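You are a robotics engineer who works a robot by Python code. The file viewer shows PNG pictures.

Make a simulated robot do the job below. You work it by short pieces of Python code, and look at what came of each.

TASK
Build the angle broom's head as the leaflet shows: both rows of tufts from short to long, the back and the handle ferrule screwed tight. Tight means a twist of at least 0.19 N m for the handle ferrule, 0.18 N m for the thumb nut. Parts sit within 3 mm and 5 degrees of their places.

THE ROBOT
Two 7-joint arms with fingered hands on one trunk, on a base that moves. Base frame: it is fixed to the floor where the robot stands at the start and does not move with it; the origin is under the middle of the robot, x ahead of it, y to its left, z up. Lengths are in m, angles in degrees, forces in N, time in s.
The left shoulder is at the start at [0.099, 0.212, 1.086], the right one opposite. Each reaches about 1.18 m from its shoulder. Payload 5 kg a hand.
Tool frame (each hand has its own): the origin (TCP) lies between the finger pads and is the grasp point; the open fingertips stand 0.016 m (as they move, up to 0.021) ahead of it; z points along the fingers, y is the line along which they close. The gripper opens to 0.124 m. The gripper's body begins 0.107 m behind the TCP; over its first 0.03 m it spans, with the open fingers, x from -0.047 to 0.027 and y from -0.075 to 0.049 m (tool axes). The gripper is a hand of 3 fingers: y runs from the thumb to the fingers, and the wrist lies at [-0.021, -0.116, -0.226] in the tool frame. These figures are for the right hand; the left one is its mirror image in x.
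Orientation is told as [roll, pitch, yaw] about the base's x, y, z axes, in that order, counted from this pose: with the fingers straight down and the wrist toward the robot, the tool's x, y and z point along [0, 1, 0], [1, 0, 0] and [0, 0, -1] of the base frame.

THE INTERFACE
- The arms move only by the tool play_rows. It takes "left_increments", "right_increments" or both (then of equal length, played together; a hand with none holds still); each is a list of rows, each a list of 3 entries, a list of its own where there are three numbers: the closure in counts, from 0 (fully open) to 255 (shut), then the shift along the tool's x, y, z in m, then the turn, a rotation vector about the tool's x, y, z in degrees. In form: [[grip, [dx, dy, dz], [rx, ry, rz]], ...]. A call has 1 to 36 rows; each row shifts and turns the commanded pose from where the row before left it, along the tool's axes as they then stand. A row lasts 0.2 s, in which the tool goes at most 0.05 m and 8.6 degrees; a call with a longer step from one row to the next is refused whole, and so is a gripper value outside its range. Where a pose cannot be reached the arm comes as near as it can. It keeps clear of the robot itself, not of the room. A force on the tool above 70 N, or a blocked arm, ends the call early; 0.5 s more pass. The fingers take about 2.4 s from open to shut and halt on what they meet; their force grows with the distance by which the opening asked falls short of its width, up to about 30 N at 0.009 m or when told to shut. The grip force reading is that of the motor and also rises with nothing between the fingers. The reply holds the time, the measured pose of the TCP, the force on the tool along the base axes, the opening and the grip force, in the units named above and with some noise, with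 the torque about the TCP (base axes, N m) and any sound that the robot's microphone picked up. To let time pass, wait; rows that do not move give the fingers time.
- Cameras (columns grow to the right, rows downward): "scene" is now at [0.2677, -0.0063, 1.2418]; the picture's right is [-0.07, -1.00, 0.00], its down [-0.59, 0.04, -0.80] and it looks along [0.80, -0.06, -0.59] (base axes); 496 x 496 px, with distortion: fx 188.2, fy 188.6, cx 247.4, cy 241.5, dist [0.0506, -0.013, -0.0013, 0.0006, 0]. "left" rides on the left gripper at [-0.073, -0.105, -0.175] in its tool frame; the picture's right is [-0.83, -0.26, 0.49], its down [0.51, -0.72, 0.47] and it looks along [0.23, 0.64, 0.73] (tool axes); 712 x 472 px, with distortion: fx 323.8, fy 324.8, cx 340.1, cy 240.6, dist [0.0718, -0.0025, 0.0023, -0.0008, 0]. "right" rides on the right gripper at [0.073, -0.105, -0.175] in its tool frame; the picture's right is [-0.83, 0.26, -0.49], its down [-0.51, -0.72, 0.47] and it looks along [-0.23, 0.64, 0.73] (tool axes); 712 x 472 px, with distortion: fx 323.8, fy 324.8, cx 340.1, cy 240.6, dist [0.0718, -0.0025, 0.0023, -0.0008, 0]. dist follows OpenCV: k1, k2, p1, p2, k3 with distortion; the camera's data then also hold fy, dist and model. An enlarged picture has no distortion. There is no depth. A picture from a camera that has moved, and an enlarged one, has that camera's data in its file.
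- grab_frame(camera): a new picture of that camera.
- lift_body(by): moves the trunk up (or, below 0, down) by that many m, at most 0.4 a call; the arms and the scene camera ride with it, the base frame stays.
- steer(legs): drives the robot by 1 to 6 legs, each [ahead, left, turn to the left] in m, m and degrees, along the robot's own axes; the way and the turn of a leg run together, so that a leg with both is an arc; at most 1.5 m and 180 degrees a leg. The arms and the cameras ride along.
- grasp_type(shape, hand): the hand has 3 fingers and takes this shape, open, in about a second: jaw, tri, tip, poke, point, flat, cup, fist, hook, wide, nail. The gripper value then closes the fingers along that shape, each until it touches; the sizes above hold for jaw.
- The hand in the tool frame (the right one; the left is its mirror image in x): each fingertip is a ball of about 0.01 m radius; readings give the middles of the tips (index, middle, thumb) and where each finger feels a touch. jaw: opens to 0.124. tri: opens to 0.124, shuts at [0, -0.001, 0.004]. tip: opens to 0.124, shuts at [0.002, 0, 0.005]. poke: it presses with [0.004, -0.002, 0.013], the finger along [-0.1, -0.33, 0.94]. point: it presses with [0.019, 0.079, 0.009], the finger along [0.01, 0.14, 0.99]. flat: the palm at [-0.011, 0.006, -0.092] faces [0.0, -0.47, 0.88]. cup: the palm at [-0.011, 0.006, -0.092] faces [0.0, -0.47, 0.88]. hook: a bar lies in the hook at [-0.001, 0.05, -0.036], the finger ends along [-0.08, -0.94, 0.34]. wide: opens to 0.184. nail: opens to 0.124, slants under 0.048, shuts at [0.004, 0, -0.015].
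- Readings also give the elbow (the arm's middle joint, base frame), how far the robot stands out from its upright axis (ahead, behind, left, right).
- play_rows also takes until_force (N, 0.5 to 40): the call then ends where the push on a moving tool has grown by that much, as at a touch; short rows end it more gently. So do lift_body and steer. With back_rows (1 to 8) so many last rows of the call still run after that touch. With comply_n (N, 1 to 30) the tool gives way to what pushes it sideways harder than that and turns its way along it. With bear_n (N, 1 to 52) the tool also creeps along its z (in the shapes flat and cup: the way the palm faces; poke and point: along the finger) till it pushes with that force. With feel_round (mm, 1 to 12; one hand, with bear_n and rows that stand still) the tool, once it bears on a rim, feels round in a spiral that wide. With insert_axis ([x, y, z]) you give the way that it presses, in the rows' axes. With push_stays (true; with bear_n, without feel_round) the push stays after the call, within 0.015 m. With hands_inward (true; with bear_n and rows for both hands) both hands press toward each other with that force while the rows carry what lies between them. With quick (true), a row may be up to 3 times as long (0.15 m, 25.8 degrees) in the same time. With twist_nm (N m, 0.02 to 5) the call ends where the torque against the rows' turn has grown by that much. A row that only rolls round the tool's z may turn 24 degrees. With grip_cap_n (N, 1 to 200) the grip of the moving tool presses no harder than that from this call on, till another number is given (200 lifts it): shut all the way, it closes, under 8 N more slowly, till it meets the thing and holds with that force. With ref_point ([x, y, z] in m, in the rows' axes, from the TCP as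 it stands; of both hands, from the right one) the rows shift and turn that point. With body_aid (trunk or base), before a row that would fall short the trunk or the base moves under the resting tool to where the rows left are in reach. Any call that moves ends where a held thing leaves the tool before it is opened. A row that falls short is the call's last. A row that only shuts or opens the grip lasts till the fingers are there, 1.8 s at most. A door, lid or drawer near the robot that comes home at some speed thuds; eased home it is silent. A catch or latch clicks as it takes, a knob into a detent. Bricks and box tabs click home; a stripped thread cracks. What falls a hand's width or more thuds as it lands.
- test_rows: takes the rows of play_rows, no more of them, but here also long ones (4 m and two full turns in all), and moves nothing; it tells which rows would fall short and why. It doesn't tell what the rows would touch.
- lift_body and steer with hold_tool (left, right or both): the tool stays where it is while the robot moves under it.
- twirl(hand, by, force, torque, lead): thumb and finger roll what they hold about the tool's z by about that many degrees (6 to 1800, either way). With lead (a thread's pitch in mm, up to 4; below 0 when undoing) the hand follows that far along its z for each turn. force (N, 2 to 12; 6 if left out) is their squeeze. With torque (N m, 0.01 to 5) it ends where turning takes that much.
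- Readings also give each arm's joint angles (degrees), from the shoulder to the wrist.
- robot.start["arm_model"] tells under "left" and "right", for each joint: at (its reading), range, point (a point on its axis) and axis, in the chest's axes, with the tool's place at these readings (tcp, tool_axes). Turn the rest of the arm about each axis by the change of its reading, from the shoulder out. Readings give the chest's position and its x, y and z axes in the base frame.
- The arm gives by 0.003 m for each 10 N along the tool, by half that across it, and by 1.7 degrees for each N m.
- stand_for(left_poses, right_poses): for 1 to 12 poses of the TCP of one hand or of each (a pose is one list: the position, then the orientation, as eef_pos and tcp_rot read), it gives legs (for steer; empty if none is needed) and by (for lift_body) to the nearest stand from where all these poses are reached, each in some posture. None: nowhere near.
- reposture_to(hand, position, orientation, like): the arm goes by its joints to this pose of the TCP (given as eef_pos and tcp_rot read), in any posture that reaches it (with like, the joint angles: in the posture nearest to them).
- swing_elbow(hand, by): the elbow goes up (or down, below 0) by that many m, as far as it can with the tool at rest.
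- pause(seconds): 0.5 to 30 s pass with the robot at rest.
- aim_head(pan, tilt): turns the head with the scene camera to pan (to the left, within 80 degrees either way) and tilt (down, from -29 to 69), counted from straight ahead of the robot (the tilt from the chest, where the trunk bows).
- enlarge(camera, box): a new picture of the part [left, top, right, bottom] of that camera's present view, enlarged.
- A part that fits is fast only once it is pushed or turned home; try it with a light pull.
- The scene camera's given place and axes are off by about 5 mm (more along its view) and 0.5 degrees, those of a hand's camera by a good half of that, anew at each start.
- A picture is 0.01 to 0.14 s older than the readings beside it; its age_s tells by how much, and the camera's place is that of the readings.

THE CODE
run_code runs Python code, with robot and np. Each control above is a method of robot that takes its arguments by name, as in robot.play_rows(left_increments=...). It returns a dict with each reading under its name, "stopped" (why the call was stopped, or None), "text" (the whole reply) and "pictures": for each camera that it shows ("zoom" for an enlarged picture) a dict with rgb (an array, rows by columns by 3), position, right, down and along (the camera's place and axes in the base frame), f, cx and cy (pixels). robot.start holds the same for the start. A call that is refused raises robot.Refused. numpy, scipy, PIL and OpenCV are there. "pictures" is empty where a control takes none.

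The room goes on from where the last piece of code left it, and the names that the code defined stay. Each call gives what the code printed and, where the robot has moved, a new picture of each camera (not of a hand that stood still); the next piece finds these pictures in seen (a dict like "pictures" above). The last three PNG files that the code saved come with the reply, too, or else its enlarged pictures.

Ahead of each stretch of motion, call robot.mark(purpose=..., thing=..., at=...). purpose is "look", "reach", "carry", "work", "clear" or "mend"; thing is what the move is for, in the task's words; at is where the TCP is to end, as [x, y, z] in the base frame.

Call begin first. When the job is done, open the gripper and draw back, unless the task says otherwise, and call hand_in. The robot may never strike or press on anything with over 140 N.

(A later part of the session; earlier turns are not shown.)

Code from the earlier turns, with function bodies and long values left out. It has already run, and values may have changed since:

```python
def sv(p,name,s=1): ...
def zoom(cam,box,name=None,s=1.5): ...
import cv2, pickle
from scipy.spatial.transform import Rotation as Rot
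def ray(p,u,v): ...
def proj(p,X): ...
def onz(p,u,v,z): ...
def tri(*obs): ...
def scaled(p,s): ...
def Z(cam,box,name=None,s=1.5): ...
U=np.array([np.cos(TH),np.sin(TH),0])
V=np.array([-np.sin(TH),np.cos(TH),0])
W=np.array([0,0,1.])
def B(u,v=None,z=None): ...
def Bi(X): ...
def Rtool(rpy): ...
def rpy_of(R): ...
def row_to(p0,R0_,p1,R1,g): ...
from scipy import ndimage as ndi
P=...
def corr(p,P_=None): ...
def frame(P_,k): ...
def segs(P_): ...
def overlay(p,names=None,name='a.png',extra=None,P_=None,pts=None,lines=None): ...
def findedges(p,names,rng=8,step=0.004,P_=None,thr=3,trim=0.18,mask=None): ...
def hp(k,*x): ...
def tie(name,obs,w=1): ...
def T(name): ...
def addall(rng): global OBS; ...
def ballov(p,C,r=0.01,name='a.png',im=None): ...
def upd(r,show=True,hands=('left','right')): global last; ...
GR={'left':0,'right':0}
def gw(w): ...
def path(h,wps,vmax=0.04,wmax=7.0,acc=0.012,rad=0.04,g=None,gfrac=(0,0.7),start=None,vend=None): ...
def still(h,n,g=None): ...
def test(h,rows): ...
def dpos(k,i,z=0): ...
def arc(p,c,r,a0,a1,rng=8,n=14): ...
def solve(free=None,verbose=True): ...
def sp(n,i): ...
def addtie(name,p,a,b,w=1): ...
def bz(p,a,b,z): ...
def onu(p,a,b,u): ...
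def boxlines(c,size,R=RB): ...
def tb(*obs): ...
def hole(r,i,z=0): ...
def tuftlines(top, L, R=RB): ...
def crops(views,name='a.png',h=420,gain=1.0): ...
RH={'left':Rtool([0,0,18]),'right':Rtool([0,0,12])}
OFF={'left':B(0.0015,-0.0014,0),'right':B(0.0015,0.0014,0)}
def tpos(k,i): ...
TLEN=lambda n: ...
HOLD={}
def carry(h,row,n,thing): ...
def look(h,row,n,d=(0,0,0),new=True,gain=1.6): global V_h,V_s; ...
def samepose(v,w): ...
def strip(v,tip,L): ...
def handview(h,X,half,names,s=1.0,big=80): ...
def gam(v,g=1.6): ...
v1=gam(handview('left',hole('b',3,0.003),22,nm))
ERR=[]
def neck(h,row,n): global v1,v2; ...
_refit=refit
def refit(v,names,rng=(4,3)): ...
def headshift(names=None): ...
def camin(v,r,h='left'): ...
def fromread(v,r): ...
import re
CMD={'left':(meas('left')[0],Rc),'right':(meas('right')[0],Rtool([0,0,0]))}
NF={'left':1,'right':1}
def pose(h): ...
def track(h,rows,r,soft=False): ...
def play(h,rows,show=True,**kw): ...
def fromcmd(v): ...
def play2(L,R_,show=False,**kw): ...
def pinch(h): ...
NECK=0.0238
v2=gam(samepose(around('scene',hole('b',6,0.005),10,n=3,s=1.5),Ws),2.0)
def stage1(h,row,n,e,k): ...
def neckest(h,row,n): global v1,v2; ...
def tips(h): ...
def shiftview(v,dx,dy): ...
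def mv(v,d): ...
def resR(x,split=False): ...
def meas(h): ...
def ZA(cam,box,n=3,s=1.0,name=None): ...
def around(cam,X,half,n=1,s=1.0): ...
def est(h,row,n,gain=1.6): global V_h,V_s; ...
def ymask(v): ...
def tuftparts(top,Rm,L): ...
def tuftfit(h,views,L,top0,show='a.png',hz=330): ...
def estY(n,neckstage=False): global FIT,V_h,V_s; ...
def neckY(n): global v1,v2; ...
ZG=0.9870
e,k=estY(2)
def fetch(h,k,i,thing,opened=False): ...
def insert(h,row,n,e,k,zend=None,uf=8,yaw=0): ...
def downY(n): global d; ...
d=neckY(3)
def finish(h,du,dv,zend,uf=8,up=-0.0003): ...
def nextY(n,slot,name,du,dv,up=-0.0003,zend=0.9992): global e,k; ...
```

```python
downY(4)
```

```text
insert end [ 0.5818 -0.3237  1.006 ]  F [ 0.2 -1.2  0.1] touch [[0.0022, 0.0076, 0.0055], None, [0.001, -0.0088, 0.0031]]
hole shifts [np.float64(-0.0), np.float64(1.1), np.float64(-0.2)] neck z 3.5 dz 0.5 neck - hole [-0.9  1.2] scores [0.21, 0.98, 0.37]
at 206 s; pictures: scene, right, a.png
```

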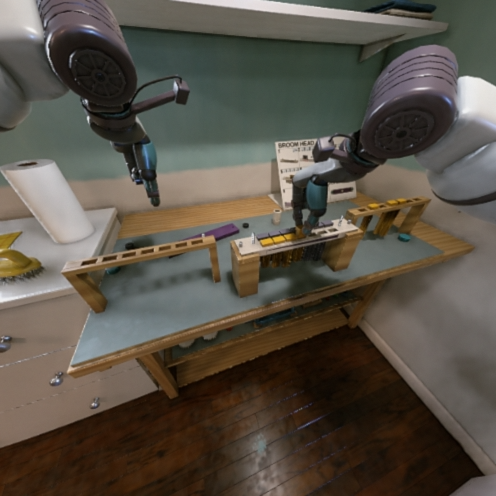

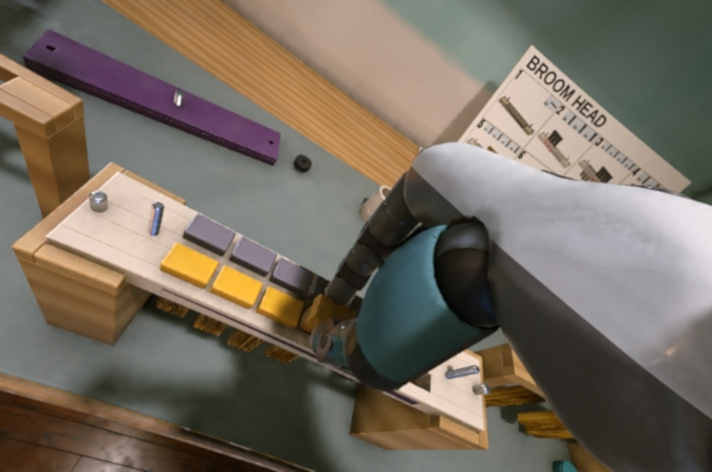

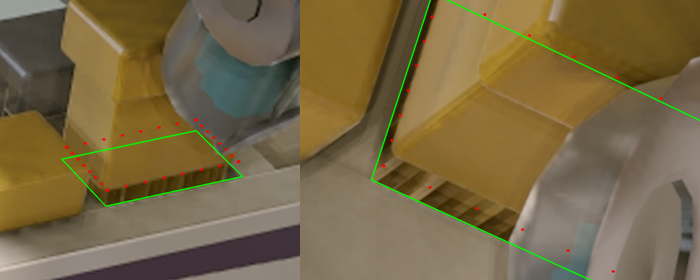

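```python
def neckY(n):
    global v1,v2
    h='right';row='f'
    v1=gam(around(h,hole(row,n,0.003),22,n=2));v2=gam(around('scene',hole(row,n,0.005),14,n=3))
    zn=pose(h)[0][2]-HOLD[h]-NECK-P['hz']-0.0022
    a,b=0.0061,0.0117;c=hole(row,n,zn);c0=hole(row,n)
    def scan(v,pts,nrm,ds,w,ch,sgn,tex=0):
        q=corr(v);im=v['rgb'].astype(float);g=ndi.gaussian_filter(np.log(im[...,ch]+8),0.8);o=[]
        for d in ds:
            i0=ndi.map_coordinates(g,proj(q,pts+nrm*(d-w)).T[::-1],order=1);i1=ndi.map_coordinates(g,proj(q,pts+nrm*(d+w)).T[::-1],order=1)
            o.append(sgn*np.mean(i0-i1)+tex*(i1.std()-2.5*i0.std()))
        d=ds[np.argmax(o)];r=pts.mean(0)-q['position']
        return d,(r@nrm)/r[2],max(o)
    ds=np.arange(-0.004,0.00401,0.0001);A,Bb=P['hb']/2,P['ha']/2
    hF=scan(v1,np.array([c0+B(-A,t,0) for t in np.linspace(0.003,0.0095,20)]),-U,ds,.0002,2,-1)
    hL=scan(v1,np.array([c0+B(t,Bb,0) for t in np.linspace(-0.004,0.003,20)]),V,ds,.0002,2,-1)
    sF=scan(v2,np.array([c0+B(-A,t,0) for t in np.linspace(-0.002,0.009,30)]),-U,ds*.6,.0004,2,-1)
    v1=mv(v1,U*hF[0]-V*hL[0]);v2=mv(v2,U*sF[0])
    ds=np.arange(-0.002,0.00201,0.0001)
    e1=scan(v1,np.array([c+B(-a,t,0) for t in np.linspace(0.003,0.0095,40)]),-U,ds,.0002,0,1,1.5)
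    e2=scan(v1,np.array([c+B(t,b,0) for t in np.linspace(-0.004,0.003,20)]),V,ds,.0002,0,1)
    e3=scan(v2,np.array([c+B(-a,t,0) for t in np.linspace(-0.002,0.009,30)]),-U,ds*1.6,.0004,0,1)
    dz=np.clip((e3[0]-e1[0])/(e1[1]-e3[1]),-0.0025,0.0025)
    d=np.array([-(e1[0]+e1[1]*dz),e2[0]+e2[1]*dz])
    cs=[c+B(d[0]+i*a,d[1]+j*b,dz) for i,j in((1,1),(1,-1),(-1,-1),(-1,1))];ims=[]
    for v in(v2,v1):
        im=overlay(v,[f'h{row}{n}{x}' for x in 'BRFL'],None)
        for i in range(4):
            for x in proj(corr(v),np.linspace(cs[i],cs[(i+1)%4],8)): cv2.circle(im,(int(x[0]*16),int(x[1]*16)),14,(255,0,0),-1,cv2.LINE_AA,4)
        ims.append(im)
    sv(np.hstack([ims[0][110:390,100:400],ims[1][90:370,60:460]]),'a.png')
    print('hole shifts',[round(float(x[0])*1e3,1) for x in(hF,hL,sF)],'neck z',round((zn+dz)*1e3,1),'dz',round(dz*1e3,1),'neck - hole',(d*1e3).round(1),'scores',[round(float(e[2]),2) for e in(e1,e2,e3)])
    return d
print(neckY(4))
nextY(5,4,'fifth yellow tuft',-0.0001,-0.0007)
```

```text
hole shifts [-0.0, 1.1, -0.2] neck z 2.2 dz -0.0 neck - hole [0.5 0.8] scores [0.33, 0.97, 0.38]
[0.0005 0.0008]
finish [ 0.5817 -0.3244  0.9992]  F [ 0.5 -0.4  1.6] touch [[0.0032, 0.01, 0.0089], None, [-0.0006, -0.0088, 0.0046]]
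at grip [ 0.643  -0.6778  0.9877] aim [ 0.643  -0.6794  0.987 ] None F [-0.7  0.2  0.1]
grip w 0.0114 F [ 1.8 -1.2  1.9] tips [[0.0029, 0.0148, 0.0056], [-0.0001, -0.0175, 0.0029]] touch [[0.002, 0.0094, 0.0081], None, [0.0007, -0.0092, 0.0054]]
hover [ 0.5822 -0.3552  1.0993] err mm [ 0.2  0.1 -0.2] [0.0, 0.1, 12.2] None w 0.0105 touch [[0.0029, 0.0064, 0.0058], None, [0.0006, -0.0099, 0.005]] q [126.7, 56.6, -57.6, 122.5, 78.6, -95.0, 49.6] elb [ 0.22 -0.67  1.11]
refit 58 shift mm [0.7 2.1 0. ]
fit x [-1.16 -0.71 -0.53 -0.08 -2.61  5.84  0.37] kept 346 360 rms 0.29
tip - hole [ 2.  -0.6  4.4] neck - hole [-0.4 -0.6 96.5] slope [-0.026  0.   ] yaw 3.3
at 219 s; pictures: scene, right, a.png
```

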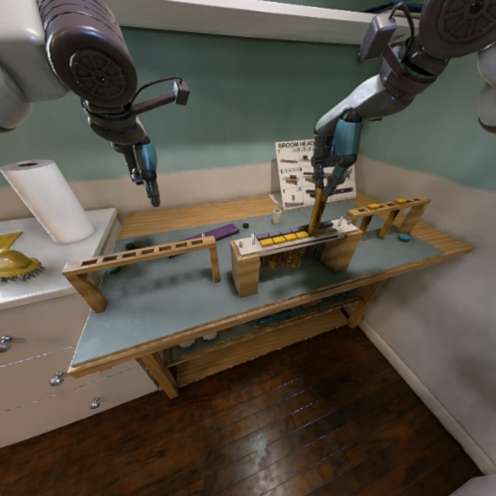

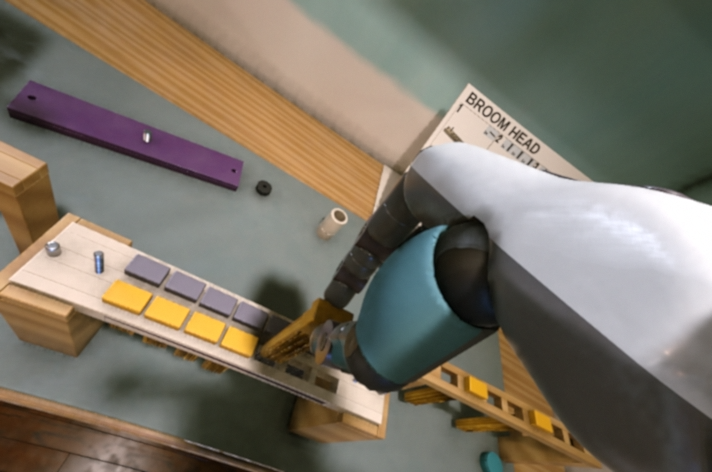

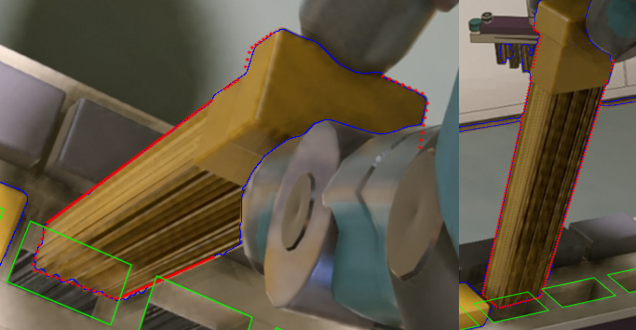

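```python
downY(5)
```

```text
insert end [ 0.5825 -0.3547  1.0074]  F [-0.5 -0.7  0.3] touch [[0.0022, 0.005, 0.0062], None, [0.0007, -0.0103, 0.0045]]
hole shifts [-0.5, 1.7, -0.1] neck z 2.3 dz -0.1 neck - hole [-0.4  0.2] scores [0.44, 0.43, 0.39]
at 224 s; pictures: scene, right, a.png
```

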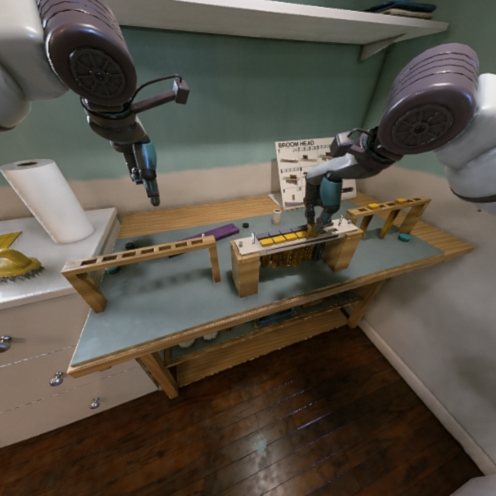

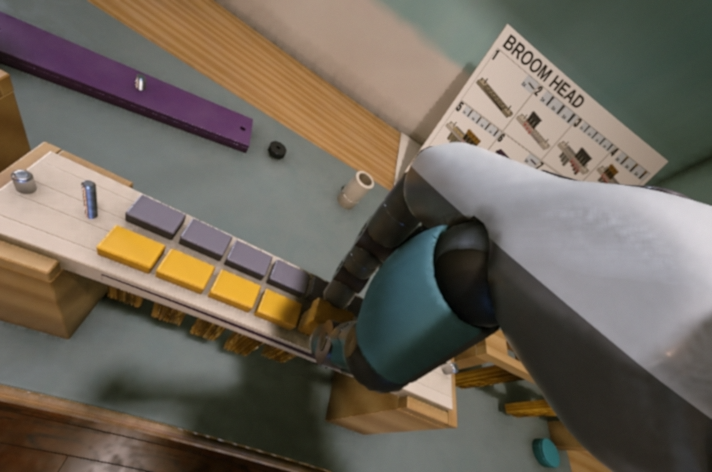

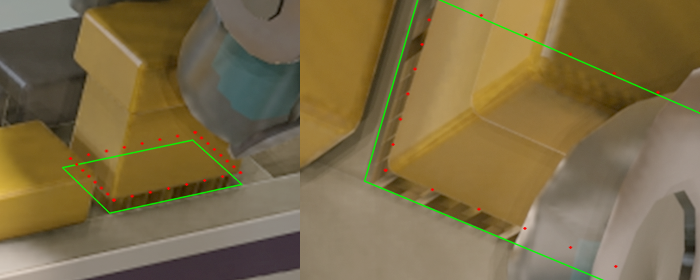

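```python
nextY(6,2,'sixth yellow tuft',0.0001,-0.0001)
```

```text
finish [ 0.5835 -0.3527  1.0051]  F [ 0.7 -0.7  7.8] touch [[0.0017, 0.0071, 0.0057], None, [0.0008, -0.0097, 0.0042]]
at grip [ 0.6397 -0.6095  0.9834] aim [ 0.643  -0.6074  0.987 ] None F [1.1 1.1 2.2]
grip w 0.0205 F [ 2.6 -1.6  3.6] tips [[0.0018, 0.0221, 0.0044], [0.0001, -0.0197, 0.0042]] touch [[0.0002, 0.0163, 0.0112], None, [-0.0003, -0.0142, 0.0106]]
Traceback (most recent call last):
  File "code73", line 1, in <module>
    nextY(6,2,'sixth yellow tuft',0.0001,-0.0001)
    ~~~~~^^^^^^^^^^^^^^^^^^^^^^^^^^^^^^^^^^^^^^^^
  File "code69", line 11, in nextY
    fetch('right','y',slot,name);carry('right','f',n,name);e,k=estY(n);HOLD['right']-=FIT[2][2]*1e-3
    ~~~~~^^^^^^^^^^^^^^^^^^^^^^^
  File "code65", line 19, in fetch
    pinch(h)
    ~~~~~^^^
  File "code46", line 9, in pinch
    tc=r.get(h+'_touch');ft_=r[h+'_fingertips']; assert tc and tc[0] and tc[2] and 0.029<ft_[0][1]-ft_[2][1]<0.038
                                                        ^^^^^^^^^^^^^^^^^^^^^^^^^^^^^^^^^^^^^^^^^^^^^^^^^^^^^^^^^^
AssertionError
at 232 s; pictures: scene, right
```

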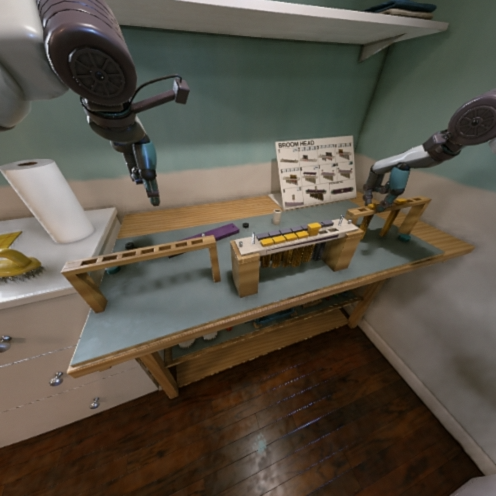

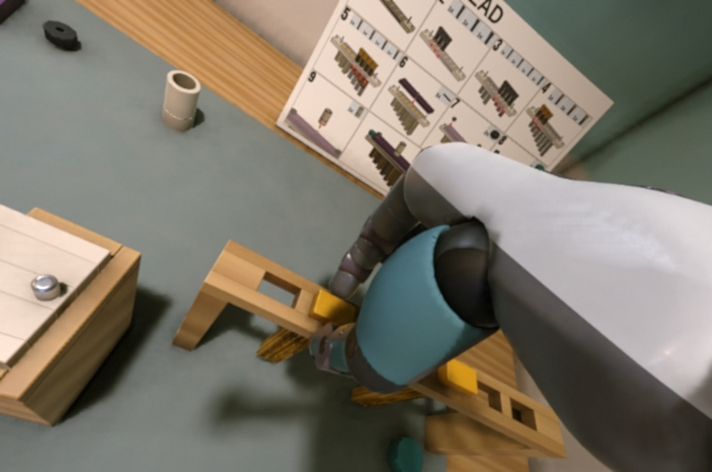

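```python
print(ERR[-5:],Bi(pose('right')[0]),Bi(meas('right')[0]))
v2=gam(around('scene',hole('f',5,0.01),20,n=3,s=1.5),1.4);sv(overlay(v2,[f'hf{i}{x}' for i in(5,6) for x in 'BRFL'],None)[100:600],'a.png')
crops([gam(around('right',tpos('y',2),40),1.3),gam(around('scene',tpos('y',2),22),1.5)],'b.png',h=300)
```

```text
[(223.5, 'r', (-1.1, -0.3, 0.8)), (225.3, 'r', (0.9, 2.1, 5.9)), (228.0, 'r', (-0.1, -1.1, 1.3)), (231.2, 'r', (-3.3, -2.1, -3.6)), (232.5, 'r', (1.0, 0.3, 0.8))] [ 0.6397 -0.6095  0.9834] [ 0.6408 -0.6091  0.9842]
at 232 s; pictures: a.png, b.png
```

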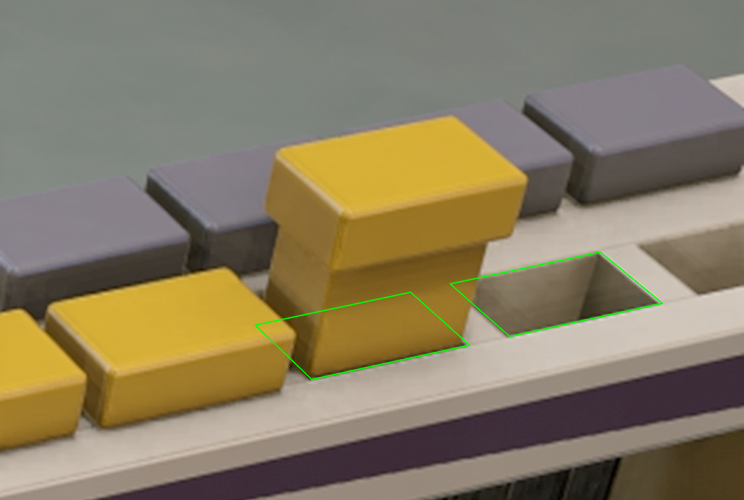

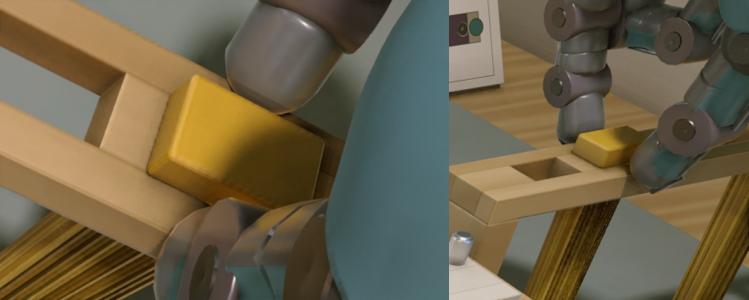

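```python
hc=Bi(hole('f',5))
for z in(0.0238,0.0248):
    print([((bz(v2,a,b+100,P['hz']+z)-hc)*1e3).round(1) for a,b in[(344,216),(527,177),(276,150),(455,116)]])
print('neck foot',[((bz(v2,a,b+100,P['hz'])-hc)*1e3).round(1) for a,b in[(313,378),(466,344)]])
print('4th top',[((bz(v2,a,b+100,P['hz']+.0095)-Bi(hole('f',4)))*1e3).round(1) for a,b in[(108,372),(295,333),(46,306),(225,267)]])
CMD['right']=(B(0.6421,-0.6095,0.9811),CMD['right'][1]);NF['right']=4
def track(h,rows,r,soft=False):
    p,R=pose(h);p00=p.copy();seq=[(p,R)]
    for g,d,w in rows: p=p+R@np.array(d);R=R@Rot.from_rotvec(w,degrees=True).as_matrix();seq.append((p,R))
    m,Rm=meas(h);F=np.linalg.norm(r[h+'_wrist_force'])
    if r['stopped']:
        mm=re.search(r'row (\d+)',r['stopped']);N=int(mm.group(1)) if mm else len(rows);best=(9,)
        for i in range(max(0,N-8),min(N,len(rows))):
            for t in np.linspace(0,1,21):
                q=seq[i][0]+(seq[i+1][0]-seq[i][0])*t;Rq=seq[i][1]@Rot.from_rotvec(np.array(rows[i][2])*t,degrees=True).as_matrix()
                c=np.linalg.norm(q-m)+0.1*Rot.from_matrix(Rq.T@Rm).magnitude()
                if c<best[0]: best=(c,q,Rq)
        p,R=best[1:];NF[h]=min(NF[h],3)
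    ERR.append((r['t'],h[0],tuple(float(x) for x in(1000*Bi(m-p)).round(1))))
    if soft or (np.linalg.norm(m-p)>0.006 and F<2): print('tracking reset',ERR[-1]);p=m;NF[h]=1
    elif np.linalg.norm(p-p00)>0.008 and F<1.6:
        p=p+(m-p)/(NF[h]+1);NF[h]=min(NF[h]+1,7)
    if Rot.from_matrix(R.T@Rm).magnitude()>np.radians(1.5) and F<2: print('orientation off',rpy_of(R),rpy_of(Rm));R=Rm
    CMD[h]=(p,R);GR[h]=rows[-1][0]
h='right';g=tpos('y',2)-B(0.0010,0.0008,0);g[2]=ZG
robot.mark(purpose='mend',thing='sixth yellow tuft',at=list(g))
p,R=pose(h)
r=play(h,still(h,1,gw(0.028))+[row_to(p,R,g,R,gw(0.028))]+still(h,1,gw(0.028)),show=False);print(ERR[-1],Bi(r['right_wrist_force']))
pinch(h)
```

```text
[array([-4.2, 11.1, 23.8]), array([ -3.8, -16.9,  23.8]), array([12.6, 10.4, 23.8]), array([ 12.3, -17.2,  23.8])]
[array([-5.4, 12.2, 24.8]), array([ -5.1, -15.7,  24.8]), array([11.2, 11.5, 24.8]), array([ 10.9, -16. ,  24.8])]
neck foot [array([-6.6, 11.9,  0. ]), array([ -6.4, -12. ,   0. ])]
4th top [array([-7.9, 14.5,  9.5]), array([ -8. , -13.1,   9.5]), array([ 7.9, 14.3,  9.5]), array([  8.3, -13. ,   9.5])]
(234.1, 'r', (-0.5, -0.0, 1.2)) [0.1881 1.0884 0.2   ]
grip w 0.0105 F [ 2.5 -1.1  1.3] tips [[0.0028, 0.0143, 0.0056], [0.0005, -0.0172, 0.0029]] touch [[0.0022, 0.0104, 0.0075], None, [0.0009, -0.0089, 0.0058]]
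at 236 s; pictures: scene, right
```

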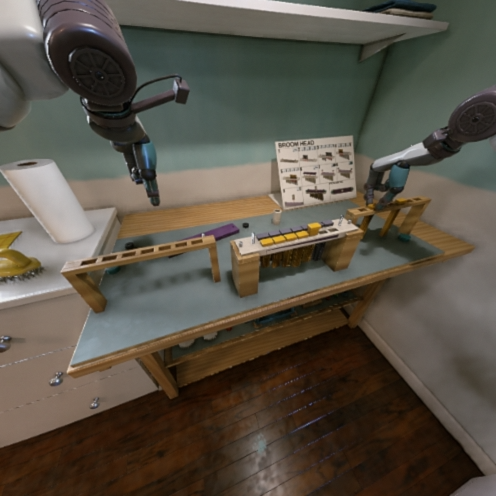

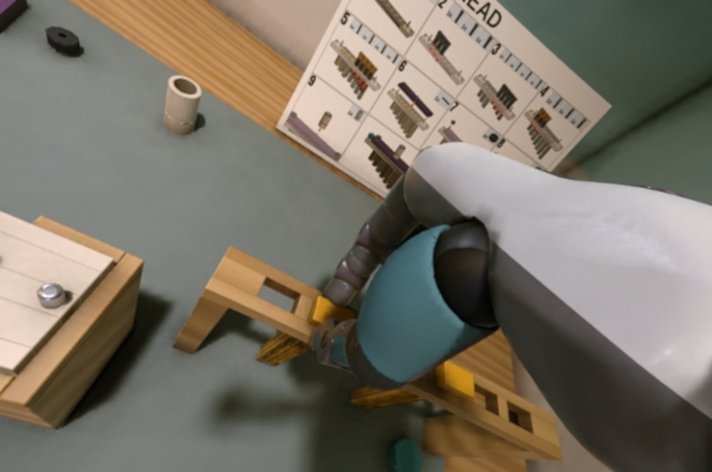

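```python
carry('right','f',6,'sixth yellow tuft');e,k=estY(6);HOLD['right']-=FIT[2][2]*1e-3
```

```text
hover [ 0.5823 -0.386   1.1084] err mm [0.2 0.2 0. ] [-0.1, 0.2, 12.4] None w 0.0096 touch [[0.0024, 0.0068, 0.0053], None, [0.0015, -0.0103, 0.006]] q [126.6, 58.8, -56.1, 120.4, 80.1, -94.6, 45.4] elb [ 0.2  -0.68  1.11]
refit 35 shift mm [0.6 0.5 0. ]
fit x [-1.63  1.18 -0.04 -0.18 -6.46  3.78  0.55] kept 354 392 rms 0.32
tip - hole [6.6 1.3 5.3] neck - hole [  0.1   1.4 106.3] slope [-0.065  0.001] yaw 2.2
at 240 s; pictures: scene, right, a.png
```

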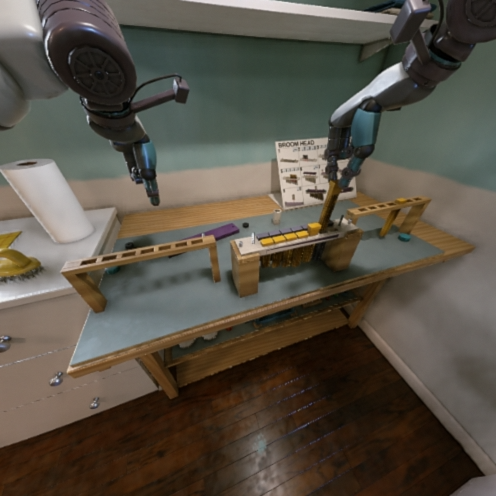

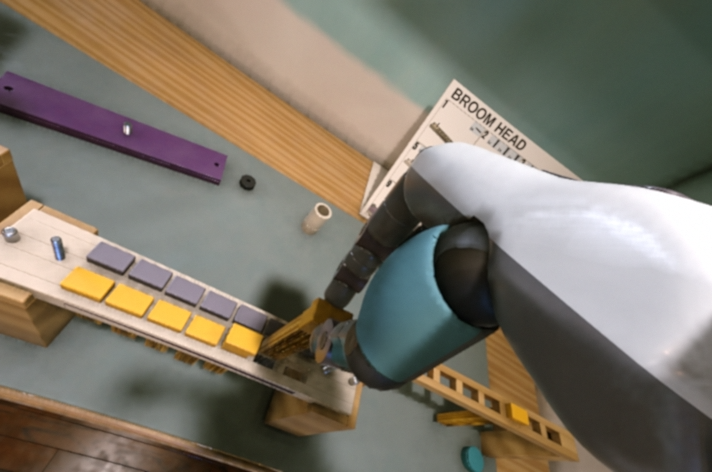

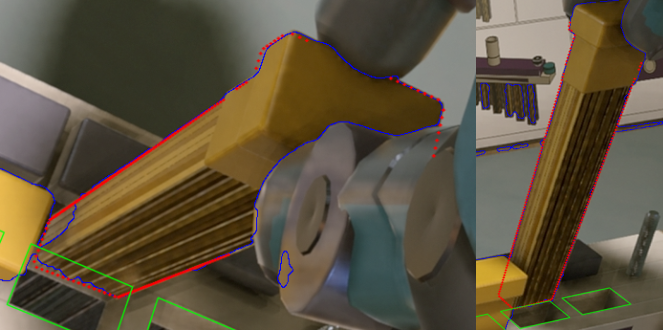

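```python
def viewY(n):
    """pose of the right camera from the head's outline, hole edges and the set tufts"""
    v=around('right',hole('f',max(n-2,1)),150,s=2.0,n=2)
    free=[f'hf{i}{x}' for i in range(n+1,8) for x in 'BRFL']+['HF','HL','HR','HB']
    v=mv(v,B(-0.001,-0.0018,0))
    return _refit(v,free,(5,3,2))
Wd=viewY(6);print(Wd['nE'],Wd['rms'])
im=overlay(gam(Wd,1.3),[f'hf{i}{x}' for i in(6,7) for x in 'BRFL']+['HF','HL','HR','HB'],None);sv(im[330:800,0:1200],'b.png')
raw=around('right',hole('f',6),50)
print('shift',(1e3*Bi(onz(corr(raw),*proj(corr(samepose(raw,Wd)),hole('f',6))[0],P['hz'])-hole('f',6))).round(1))
```

```text
45 0.4618430908915069
shift [0.9 0.9 0. ]
at 240 s; pictures: b.png
```

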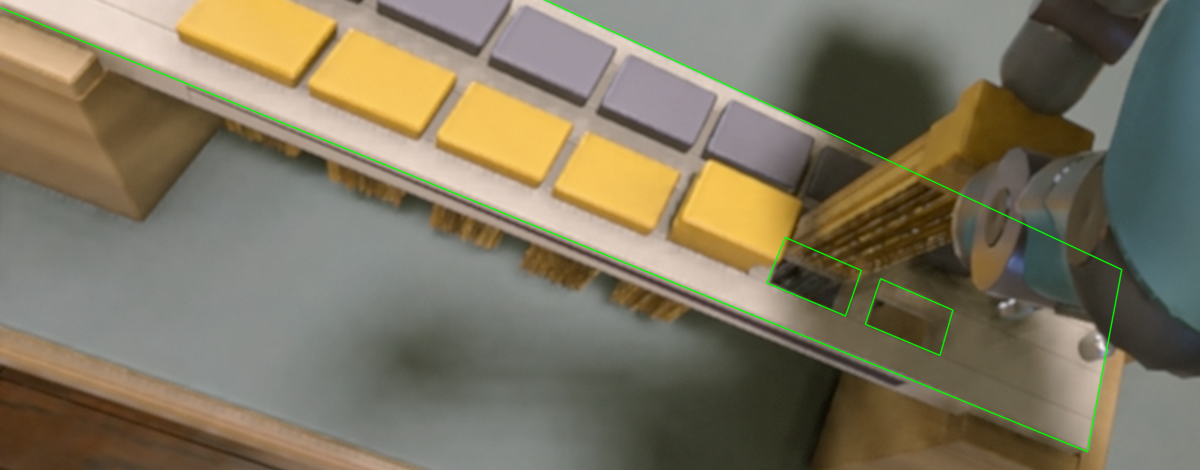

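```python
NECK=0.0268
def downY(n,adj=(0,0),frac=0.85):
    global d
    h='right';p,R=pose(h);top,ax,x=FIT;L=TLEN(n);top=B(top)+B(adj[0],adj[1],0);ax=B(ax);ax=ax/np.linalg.norm(ax)
    Q=Rot.from_rotvec([0,0,-0.7*x[5]*1e-2]).as_matrix()@Rot.from_rotvec(np.cross(ax,W)*frac).as_matrix()
    ax2=Q@ax;hc=hole('f',n);s0=(top[2]-hc[2])/ax2[2];s1=NECK+0.0022
    a=hc+ax2*(s0-0.0003)+Q@(p-top);b=hc+ax2*s1+Q@(p-top);R2=Q@R
    rows=path(h,[(a,R2)],vmax=0.005,wmax=2.0,acc=0.004)+path(h,[(b,R2)],vmax=0.005,acc=0.002,start=(a,R2))
    r=play(h,rows+still(h,1),show=False,until_force=5)
    print('down',Bi(pose(h)[0]),rpy_of(pose(h)[1]).round(1),(r['stopped'] or '')[:20],'F',Bi(r[h+'_wrist_force']).round(1),'touch',r.get(h+'_touch'))
    HOLD[h]=(Q@(p-top))[2]-0.0022
    d=neckY(n)
downY(6,(-0.0002,-0.0003))
```

```text
down [ 0.5838 -0.3871  1.0074] [-0.1  3.1 11. ]  F [ 0.7  0.5 -0.2] touch [[0.0022, 0.0066, 0.0063], None, [0.0011, -0.0093, 0.0063]]
hole shifts [-0.9, 0.5, -0.1] neck z 1.3 dz -1.0 neck - hole [0.2 0.2] scores [0.34, 0.1, 0.24]
at 245 s; pictures: scene, right, a.png
```

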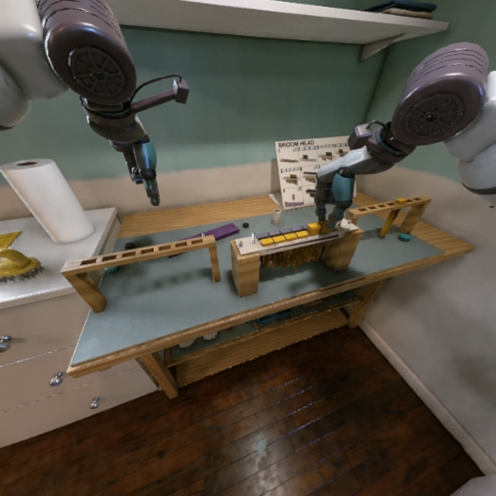

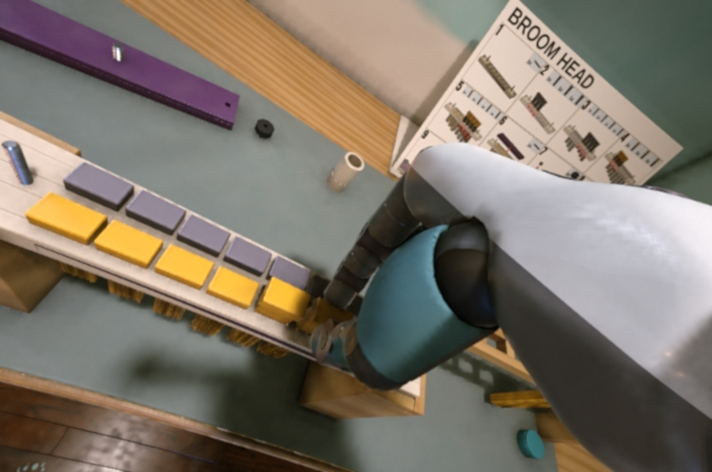

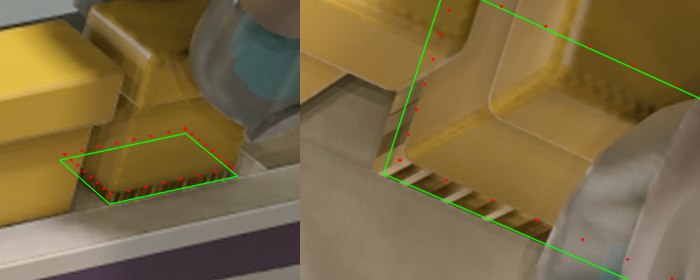

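```python
Ws=refit(around('scene',hole('f',6),41,s=2),[f'hf7{x}' for x in 'BRFL']+['HF','HR']);print(Ws['nE'])
vb=gam(samepose(around('scene',hole('f',6,0.003),8,n=4,s=1.2),Ws),1.5)
va=gam(around('right',hole('f',6,0.002)+B(-0.002,0.008,0),11,n=3),1.5)
sv(np.hstack([overlay(vb,[f'hf6{x}' for x in 'BRFL'],None)[60:535],va['rgb'][:475,60:650]]),'a.png')
```

```text
19
at 245 s; pictures: a.png
```

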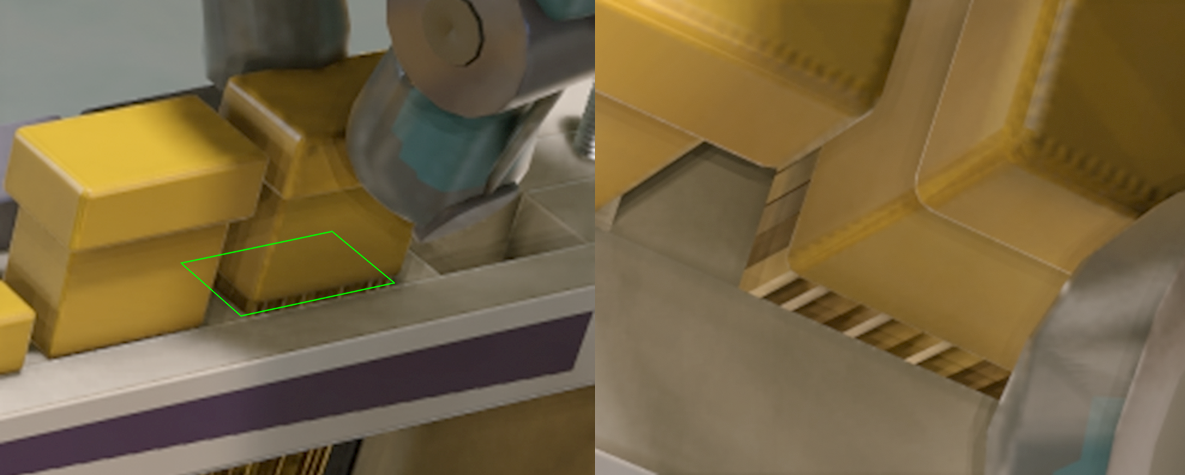

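```python
ok=finish('right',-0.0003,0.00055,1.0005,6)
print(ERR[-1])
crops([gam(around('right',hole('f',6,0.005),30),1.4),gam(around('scene',hole('f',6,0.005),12),1.4)],h=300)
```

```text
finish [ 0.5835 -0.3866  1.0005]  F [ 0.3 -0.7  0.2] touch [[0.0021, 0.0079, 0.0074], None, [0.0012, -0.0097, 0.0065]]
(246.9, 'r', (-0.2, 0.5, 0.2))
at 247 s; pictures: scene, right, a.png
```

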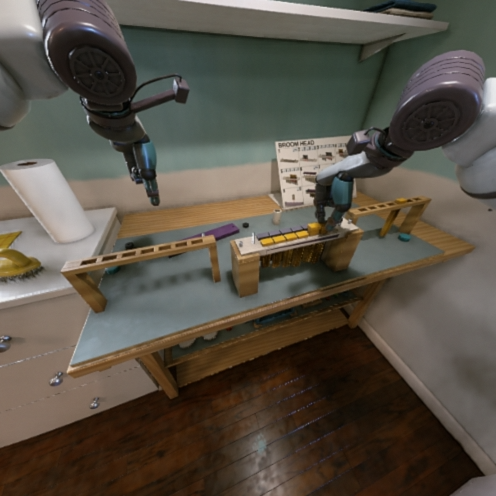

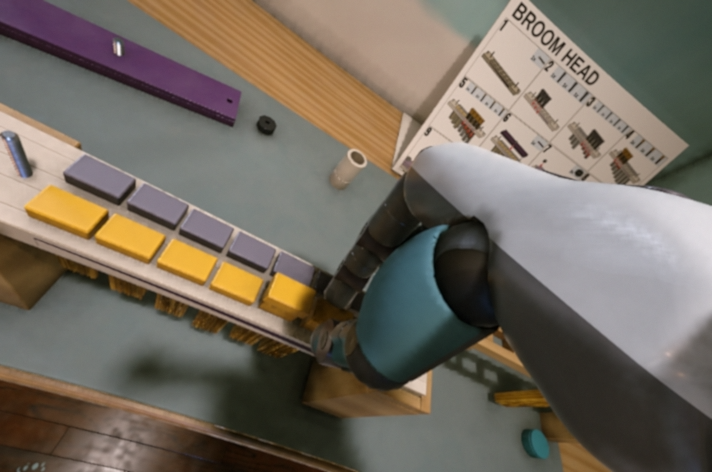

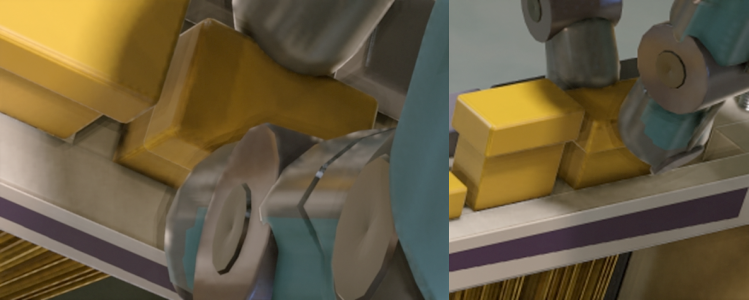

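```python
h='right';p,R=pose(h)
robot.mark(purpose='clear',thing='sixth yellow tuft',at=list(p))
play(h,still(h,1,gw(0.028)),show=False)
g=hole('f',5)+B(0.0012,0.0002,0);g[2]=1.0025
robot.mark(purpose='mend',thing='fifth yellow tuft',at=list(g))
r=play(h,path(h,[(g,RH[h])],vmax=0.012,acc=0.005),show=False);print(ERR[-1],Bi(r['right_wrist_force']))
r=play(h,still(h,2,255),show=False,grip_cap_n=8);print(r['right_fingertips'],r.get('right_touch'),Bi(r['right_wrist_force']))
def big(n):
    global va,vb
    vb=gam(around('scene',hole('f',n,0.003),10,n=3,s=1.0),1.5)
    va=gam(around('right',hole('f',n,0.002)+B(-0.002,0.008,0),11,n=2),1.5)
    sv(np.hstack([vb['rgb'][60:435,30:470],va['rgb'][50:425,60:600]]),'a.png')
big(5)
```

```text
(249.9, 'r', (-0.4, -0.6, -0.4)) [ 0.7589 -1.0316  0.6   ]
[[0.0039, 0.0141, 0.0053], [-0.0116, -0.0034, -0.0663], [-0.0001, -0.0179, 0.0034]] [[0.0014, 0.0066, 0.0048], None, [0.0012, -0.0096, 0.0027]] [0.947  0.0568 0.1   ]
at 252 s; pictures: scene, right, a.png
```

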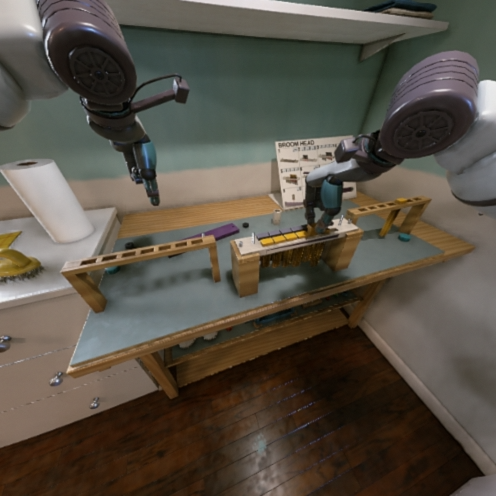

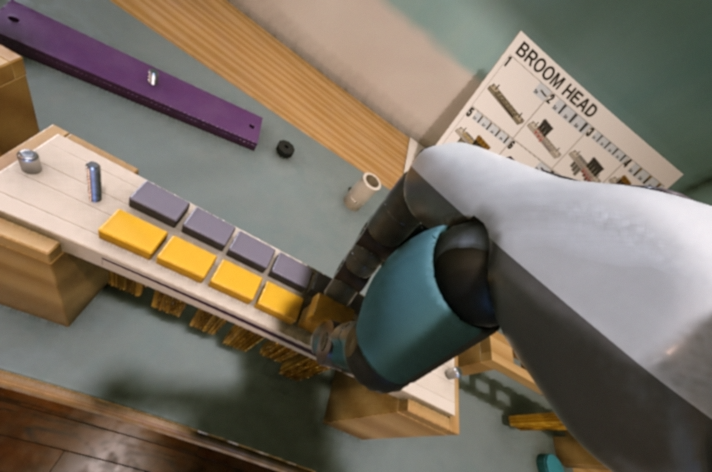

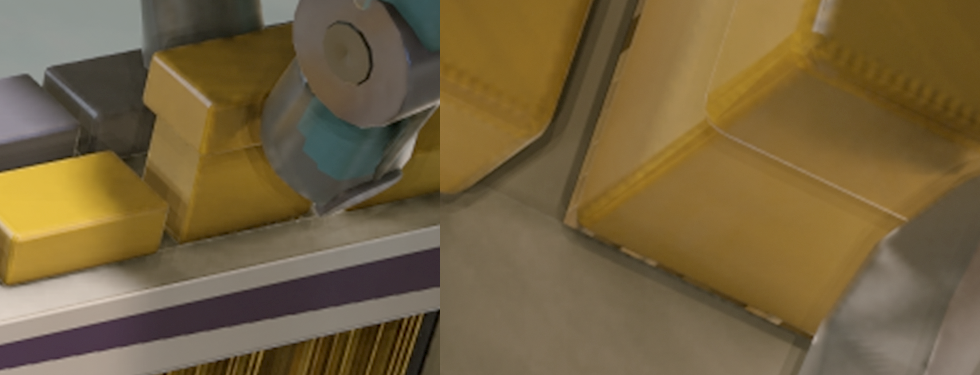

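```python
ok=finish('right',0.0001,0.00035,0.9985,6,up=0.0008)
print(ERR[-1]);big(5)
```

```text
finish [ 0.5825 -0.3554  0.9985]  F [ 0.9 -1.4  3.6] touch [[0.0024, 0.008, 0.0049], None, [-0.0002, -0.0099, 0.003]]
(253.2, 'r', (0.5, -1.0, 2.5))
at 253 s; pictures: scene, a.png
```

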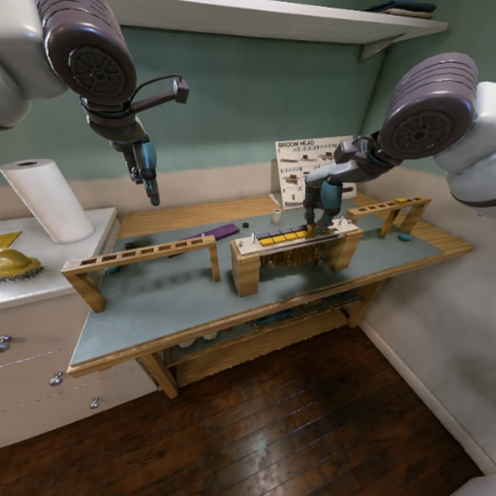

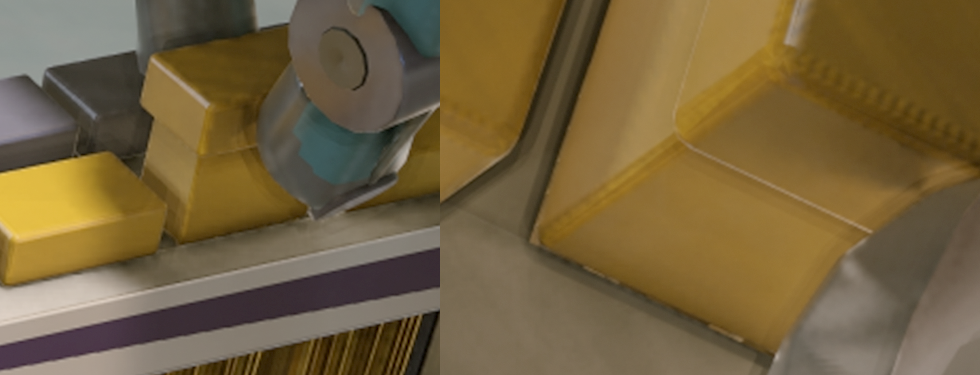

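```python
ok=finish('right',0.0005,-0.00035,0.9985,6,up=0.0048)
print(ERR[-1]);big(5)
```

```text
finish [ 0.583  -0.3558  0.9985]  F [-0.4 -0.2  3.9] touch [[0.0021, 0.0065, 0.0057], None, [0.0003, -0.0092, 0.0029]]
(254.8, 'r', (0.4, -1.1, 2.3))
at 255 s; pictures: scene, a.png
```

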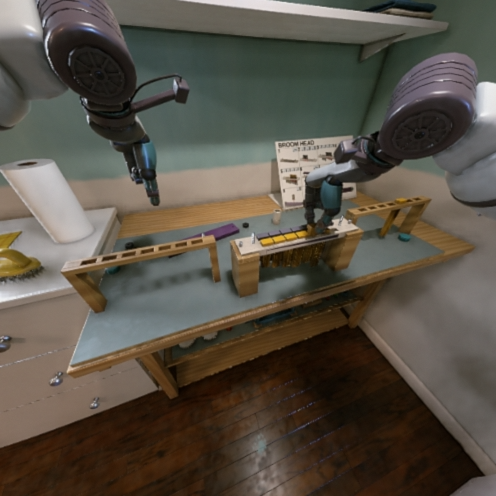

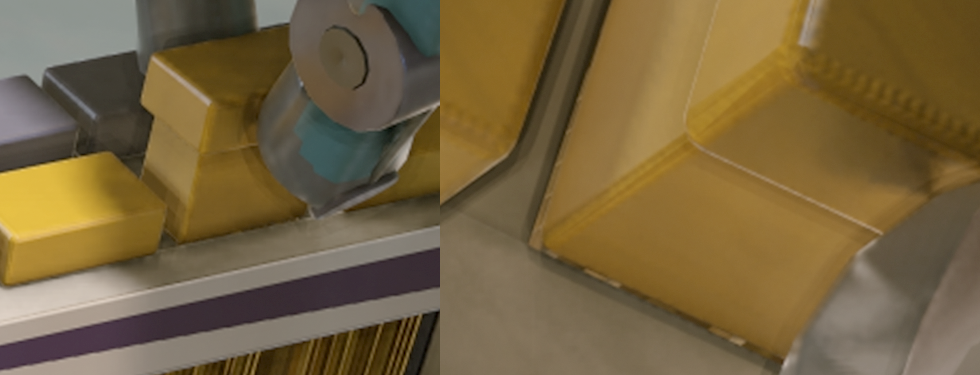

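```python
p,R=pose('right');c=p+B(0.0006,0,0);c[2]=1.0045
r=play('right',[row_to(p,R,c,R,255)]+still('right',2),show=False);print(ERR[-1],Bi(r['right_wrist_force']),r.get('right_touch'))
big(5)
v=gam(around('scene',hole('f',5,-0.04),33,n=2,s=1.2),1.5)
LL=[(hole('f',5,0.03)+B(a*0.0055,b*0.0108,0),hole('f',5,-0.106)+B(a*0.0051,b*0.010,0)) for a,b in((-1,1),(-1,-1))]
sv(overlay(v,[],None,lines=LL)[:,120:480],'b.png')
```

```text
(255.4, 'r', (-1.1, 1.5, -0.6)) [ 0.5726 -0.5675 -0.2   ] [[0.0013, 0.0074, 0.0043], None, [0.0002, -0.0103, 0.003]]
at 255 s; pictures: scene, right, a.png, b.png
```

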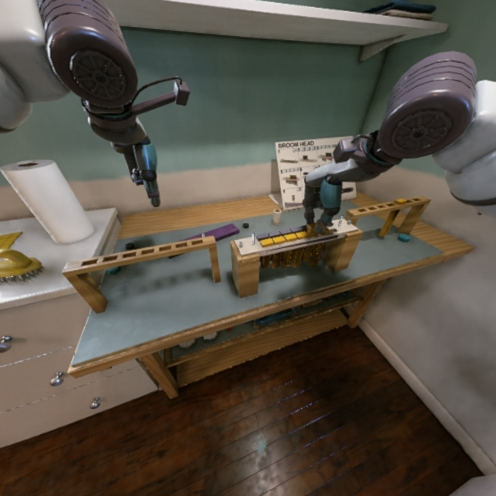

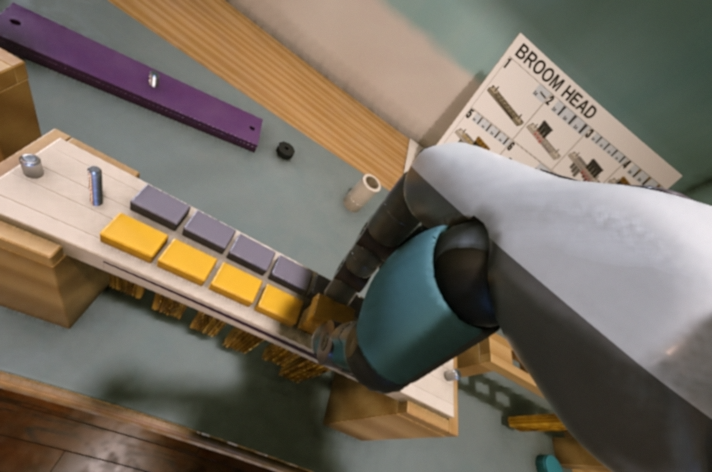

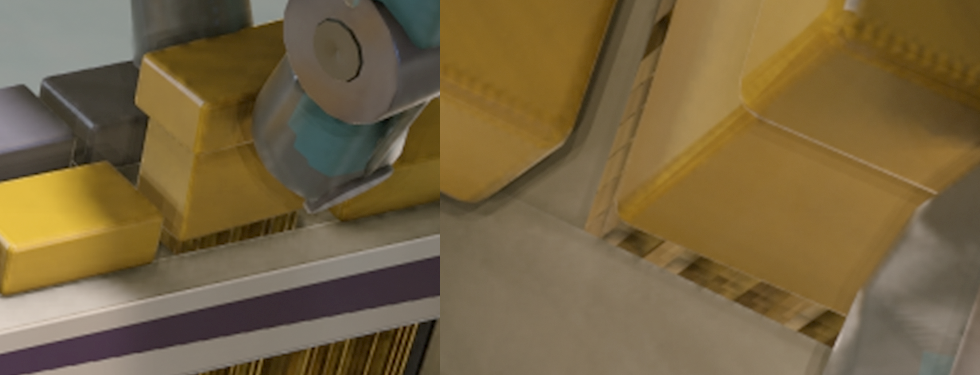

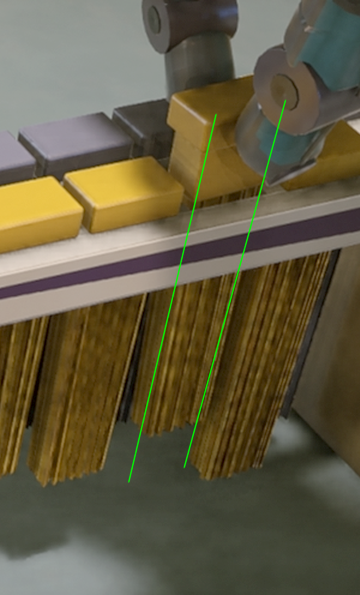

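```python
p,R=pose('right');c=p+B(0,0,-0.0018)
r=play('right',[row_to(p,R,c,R,255)]+still('right',2),show=False);print(ERR[-1],Bi(r['right_wrist_force']),r.get('right_touch'))
big(5)
```

```text
(256.1, 'r', (-0.3, -0.1, 0.1)) [ 0.6882 -0.9091 -0.3   ] [[0.0032, 0.0073, 0.005], None, [0.0017, -0.0101, 0.0034]]
at 256 s; pictures: scene, a.png
```

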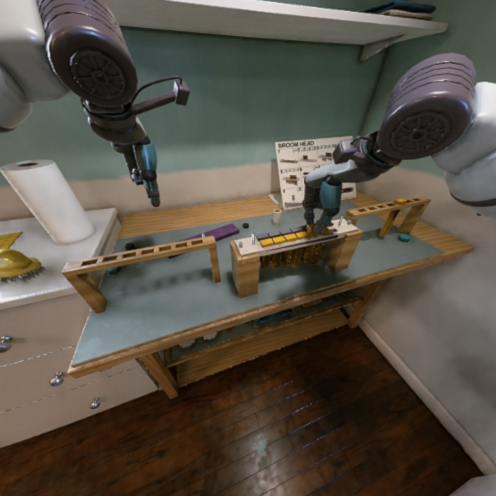

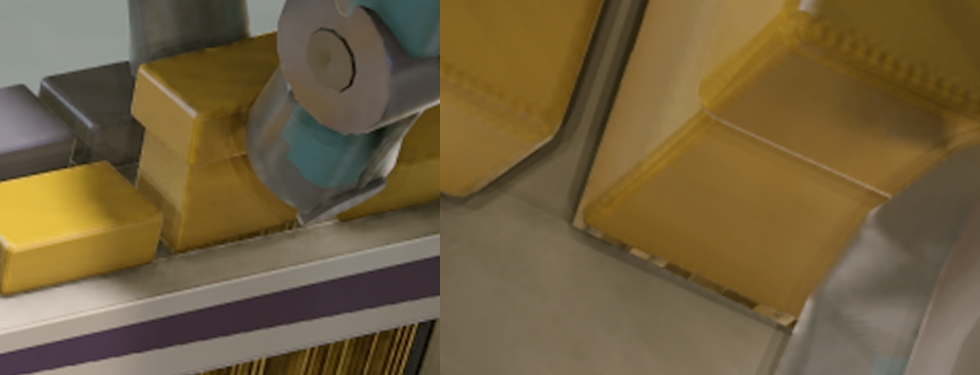

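```python
p,R=pose('right');c=p+B(0.00065,-0.00065,0)
r=play('right',[row_to(p,R,c,R,255)]+still('right',2),show=False);print(ERR[-1],Bi(r['right_wrist_force']),r.get('right_touch'))
big(5)
```

```text
(256.8, 'r', (-0.8, 0.5, 0.0)) [-0.1692 -1.4041 -0.8   ] [[0.0022, 0.0063, 0.0064], None, [0.0008, -0.0103, 0.004]]
at 257 s; pictures: scene, a.png
```

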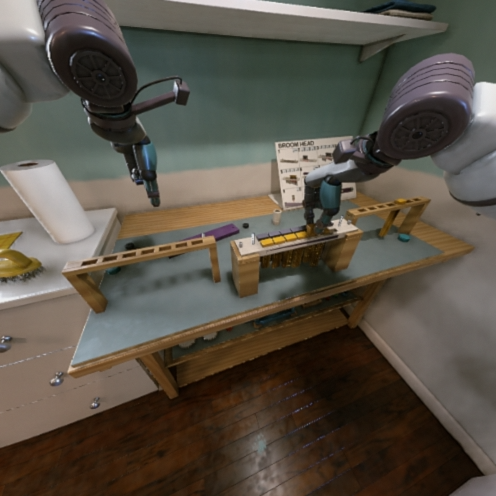

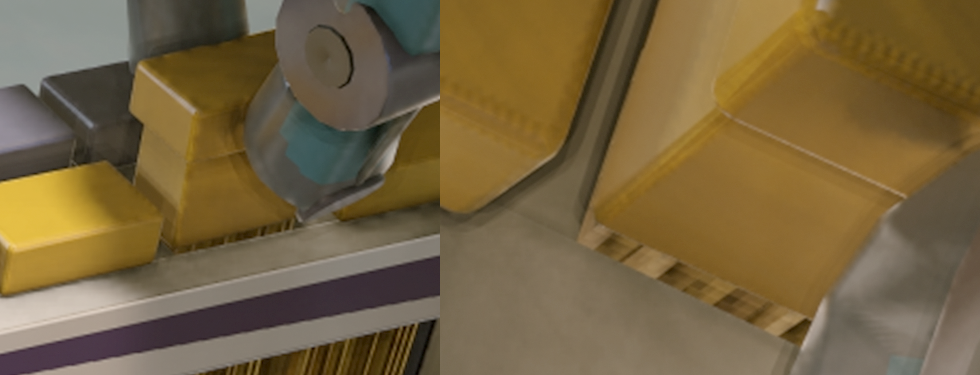

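```python
p,R=pose('right');c=p+B(0.0001,-0.00065,0)
r=play('right',[row_to(p,R,c,R,255)]+still('right',1),show=False);print(ERR[-1],Bi(r['right_wrist_force']),r.get('right_touch'))
big(5)
```

```text
(257.3, 'r', (-0.5, 0.3, -1.4)) [ 0.3933  0.3087 -0.9   ] [[0.0026, 0.0057, 0.0067], None, [0.001, -0.0103, 0.004]]
at 257 s; pictures: scene, a.png
```

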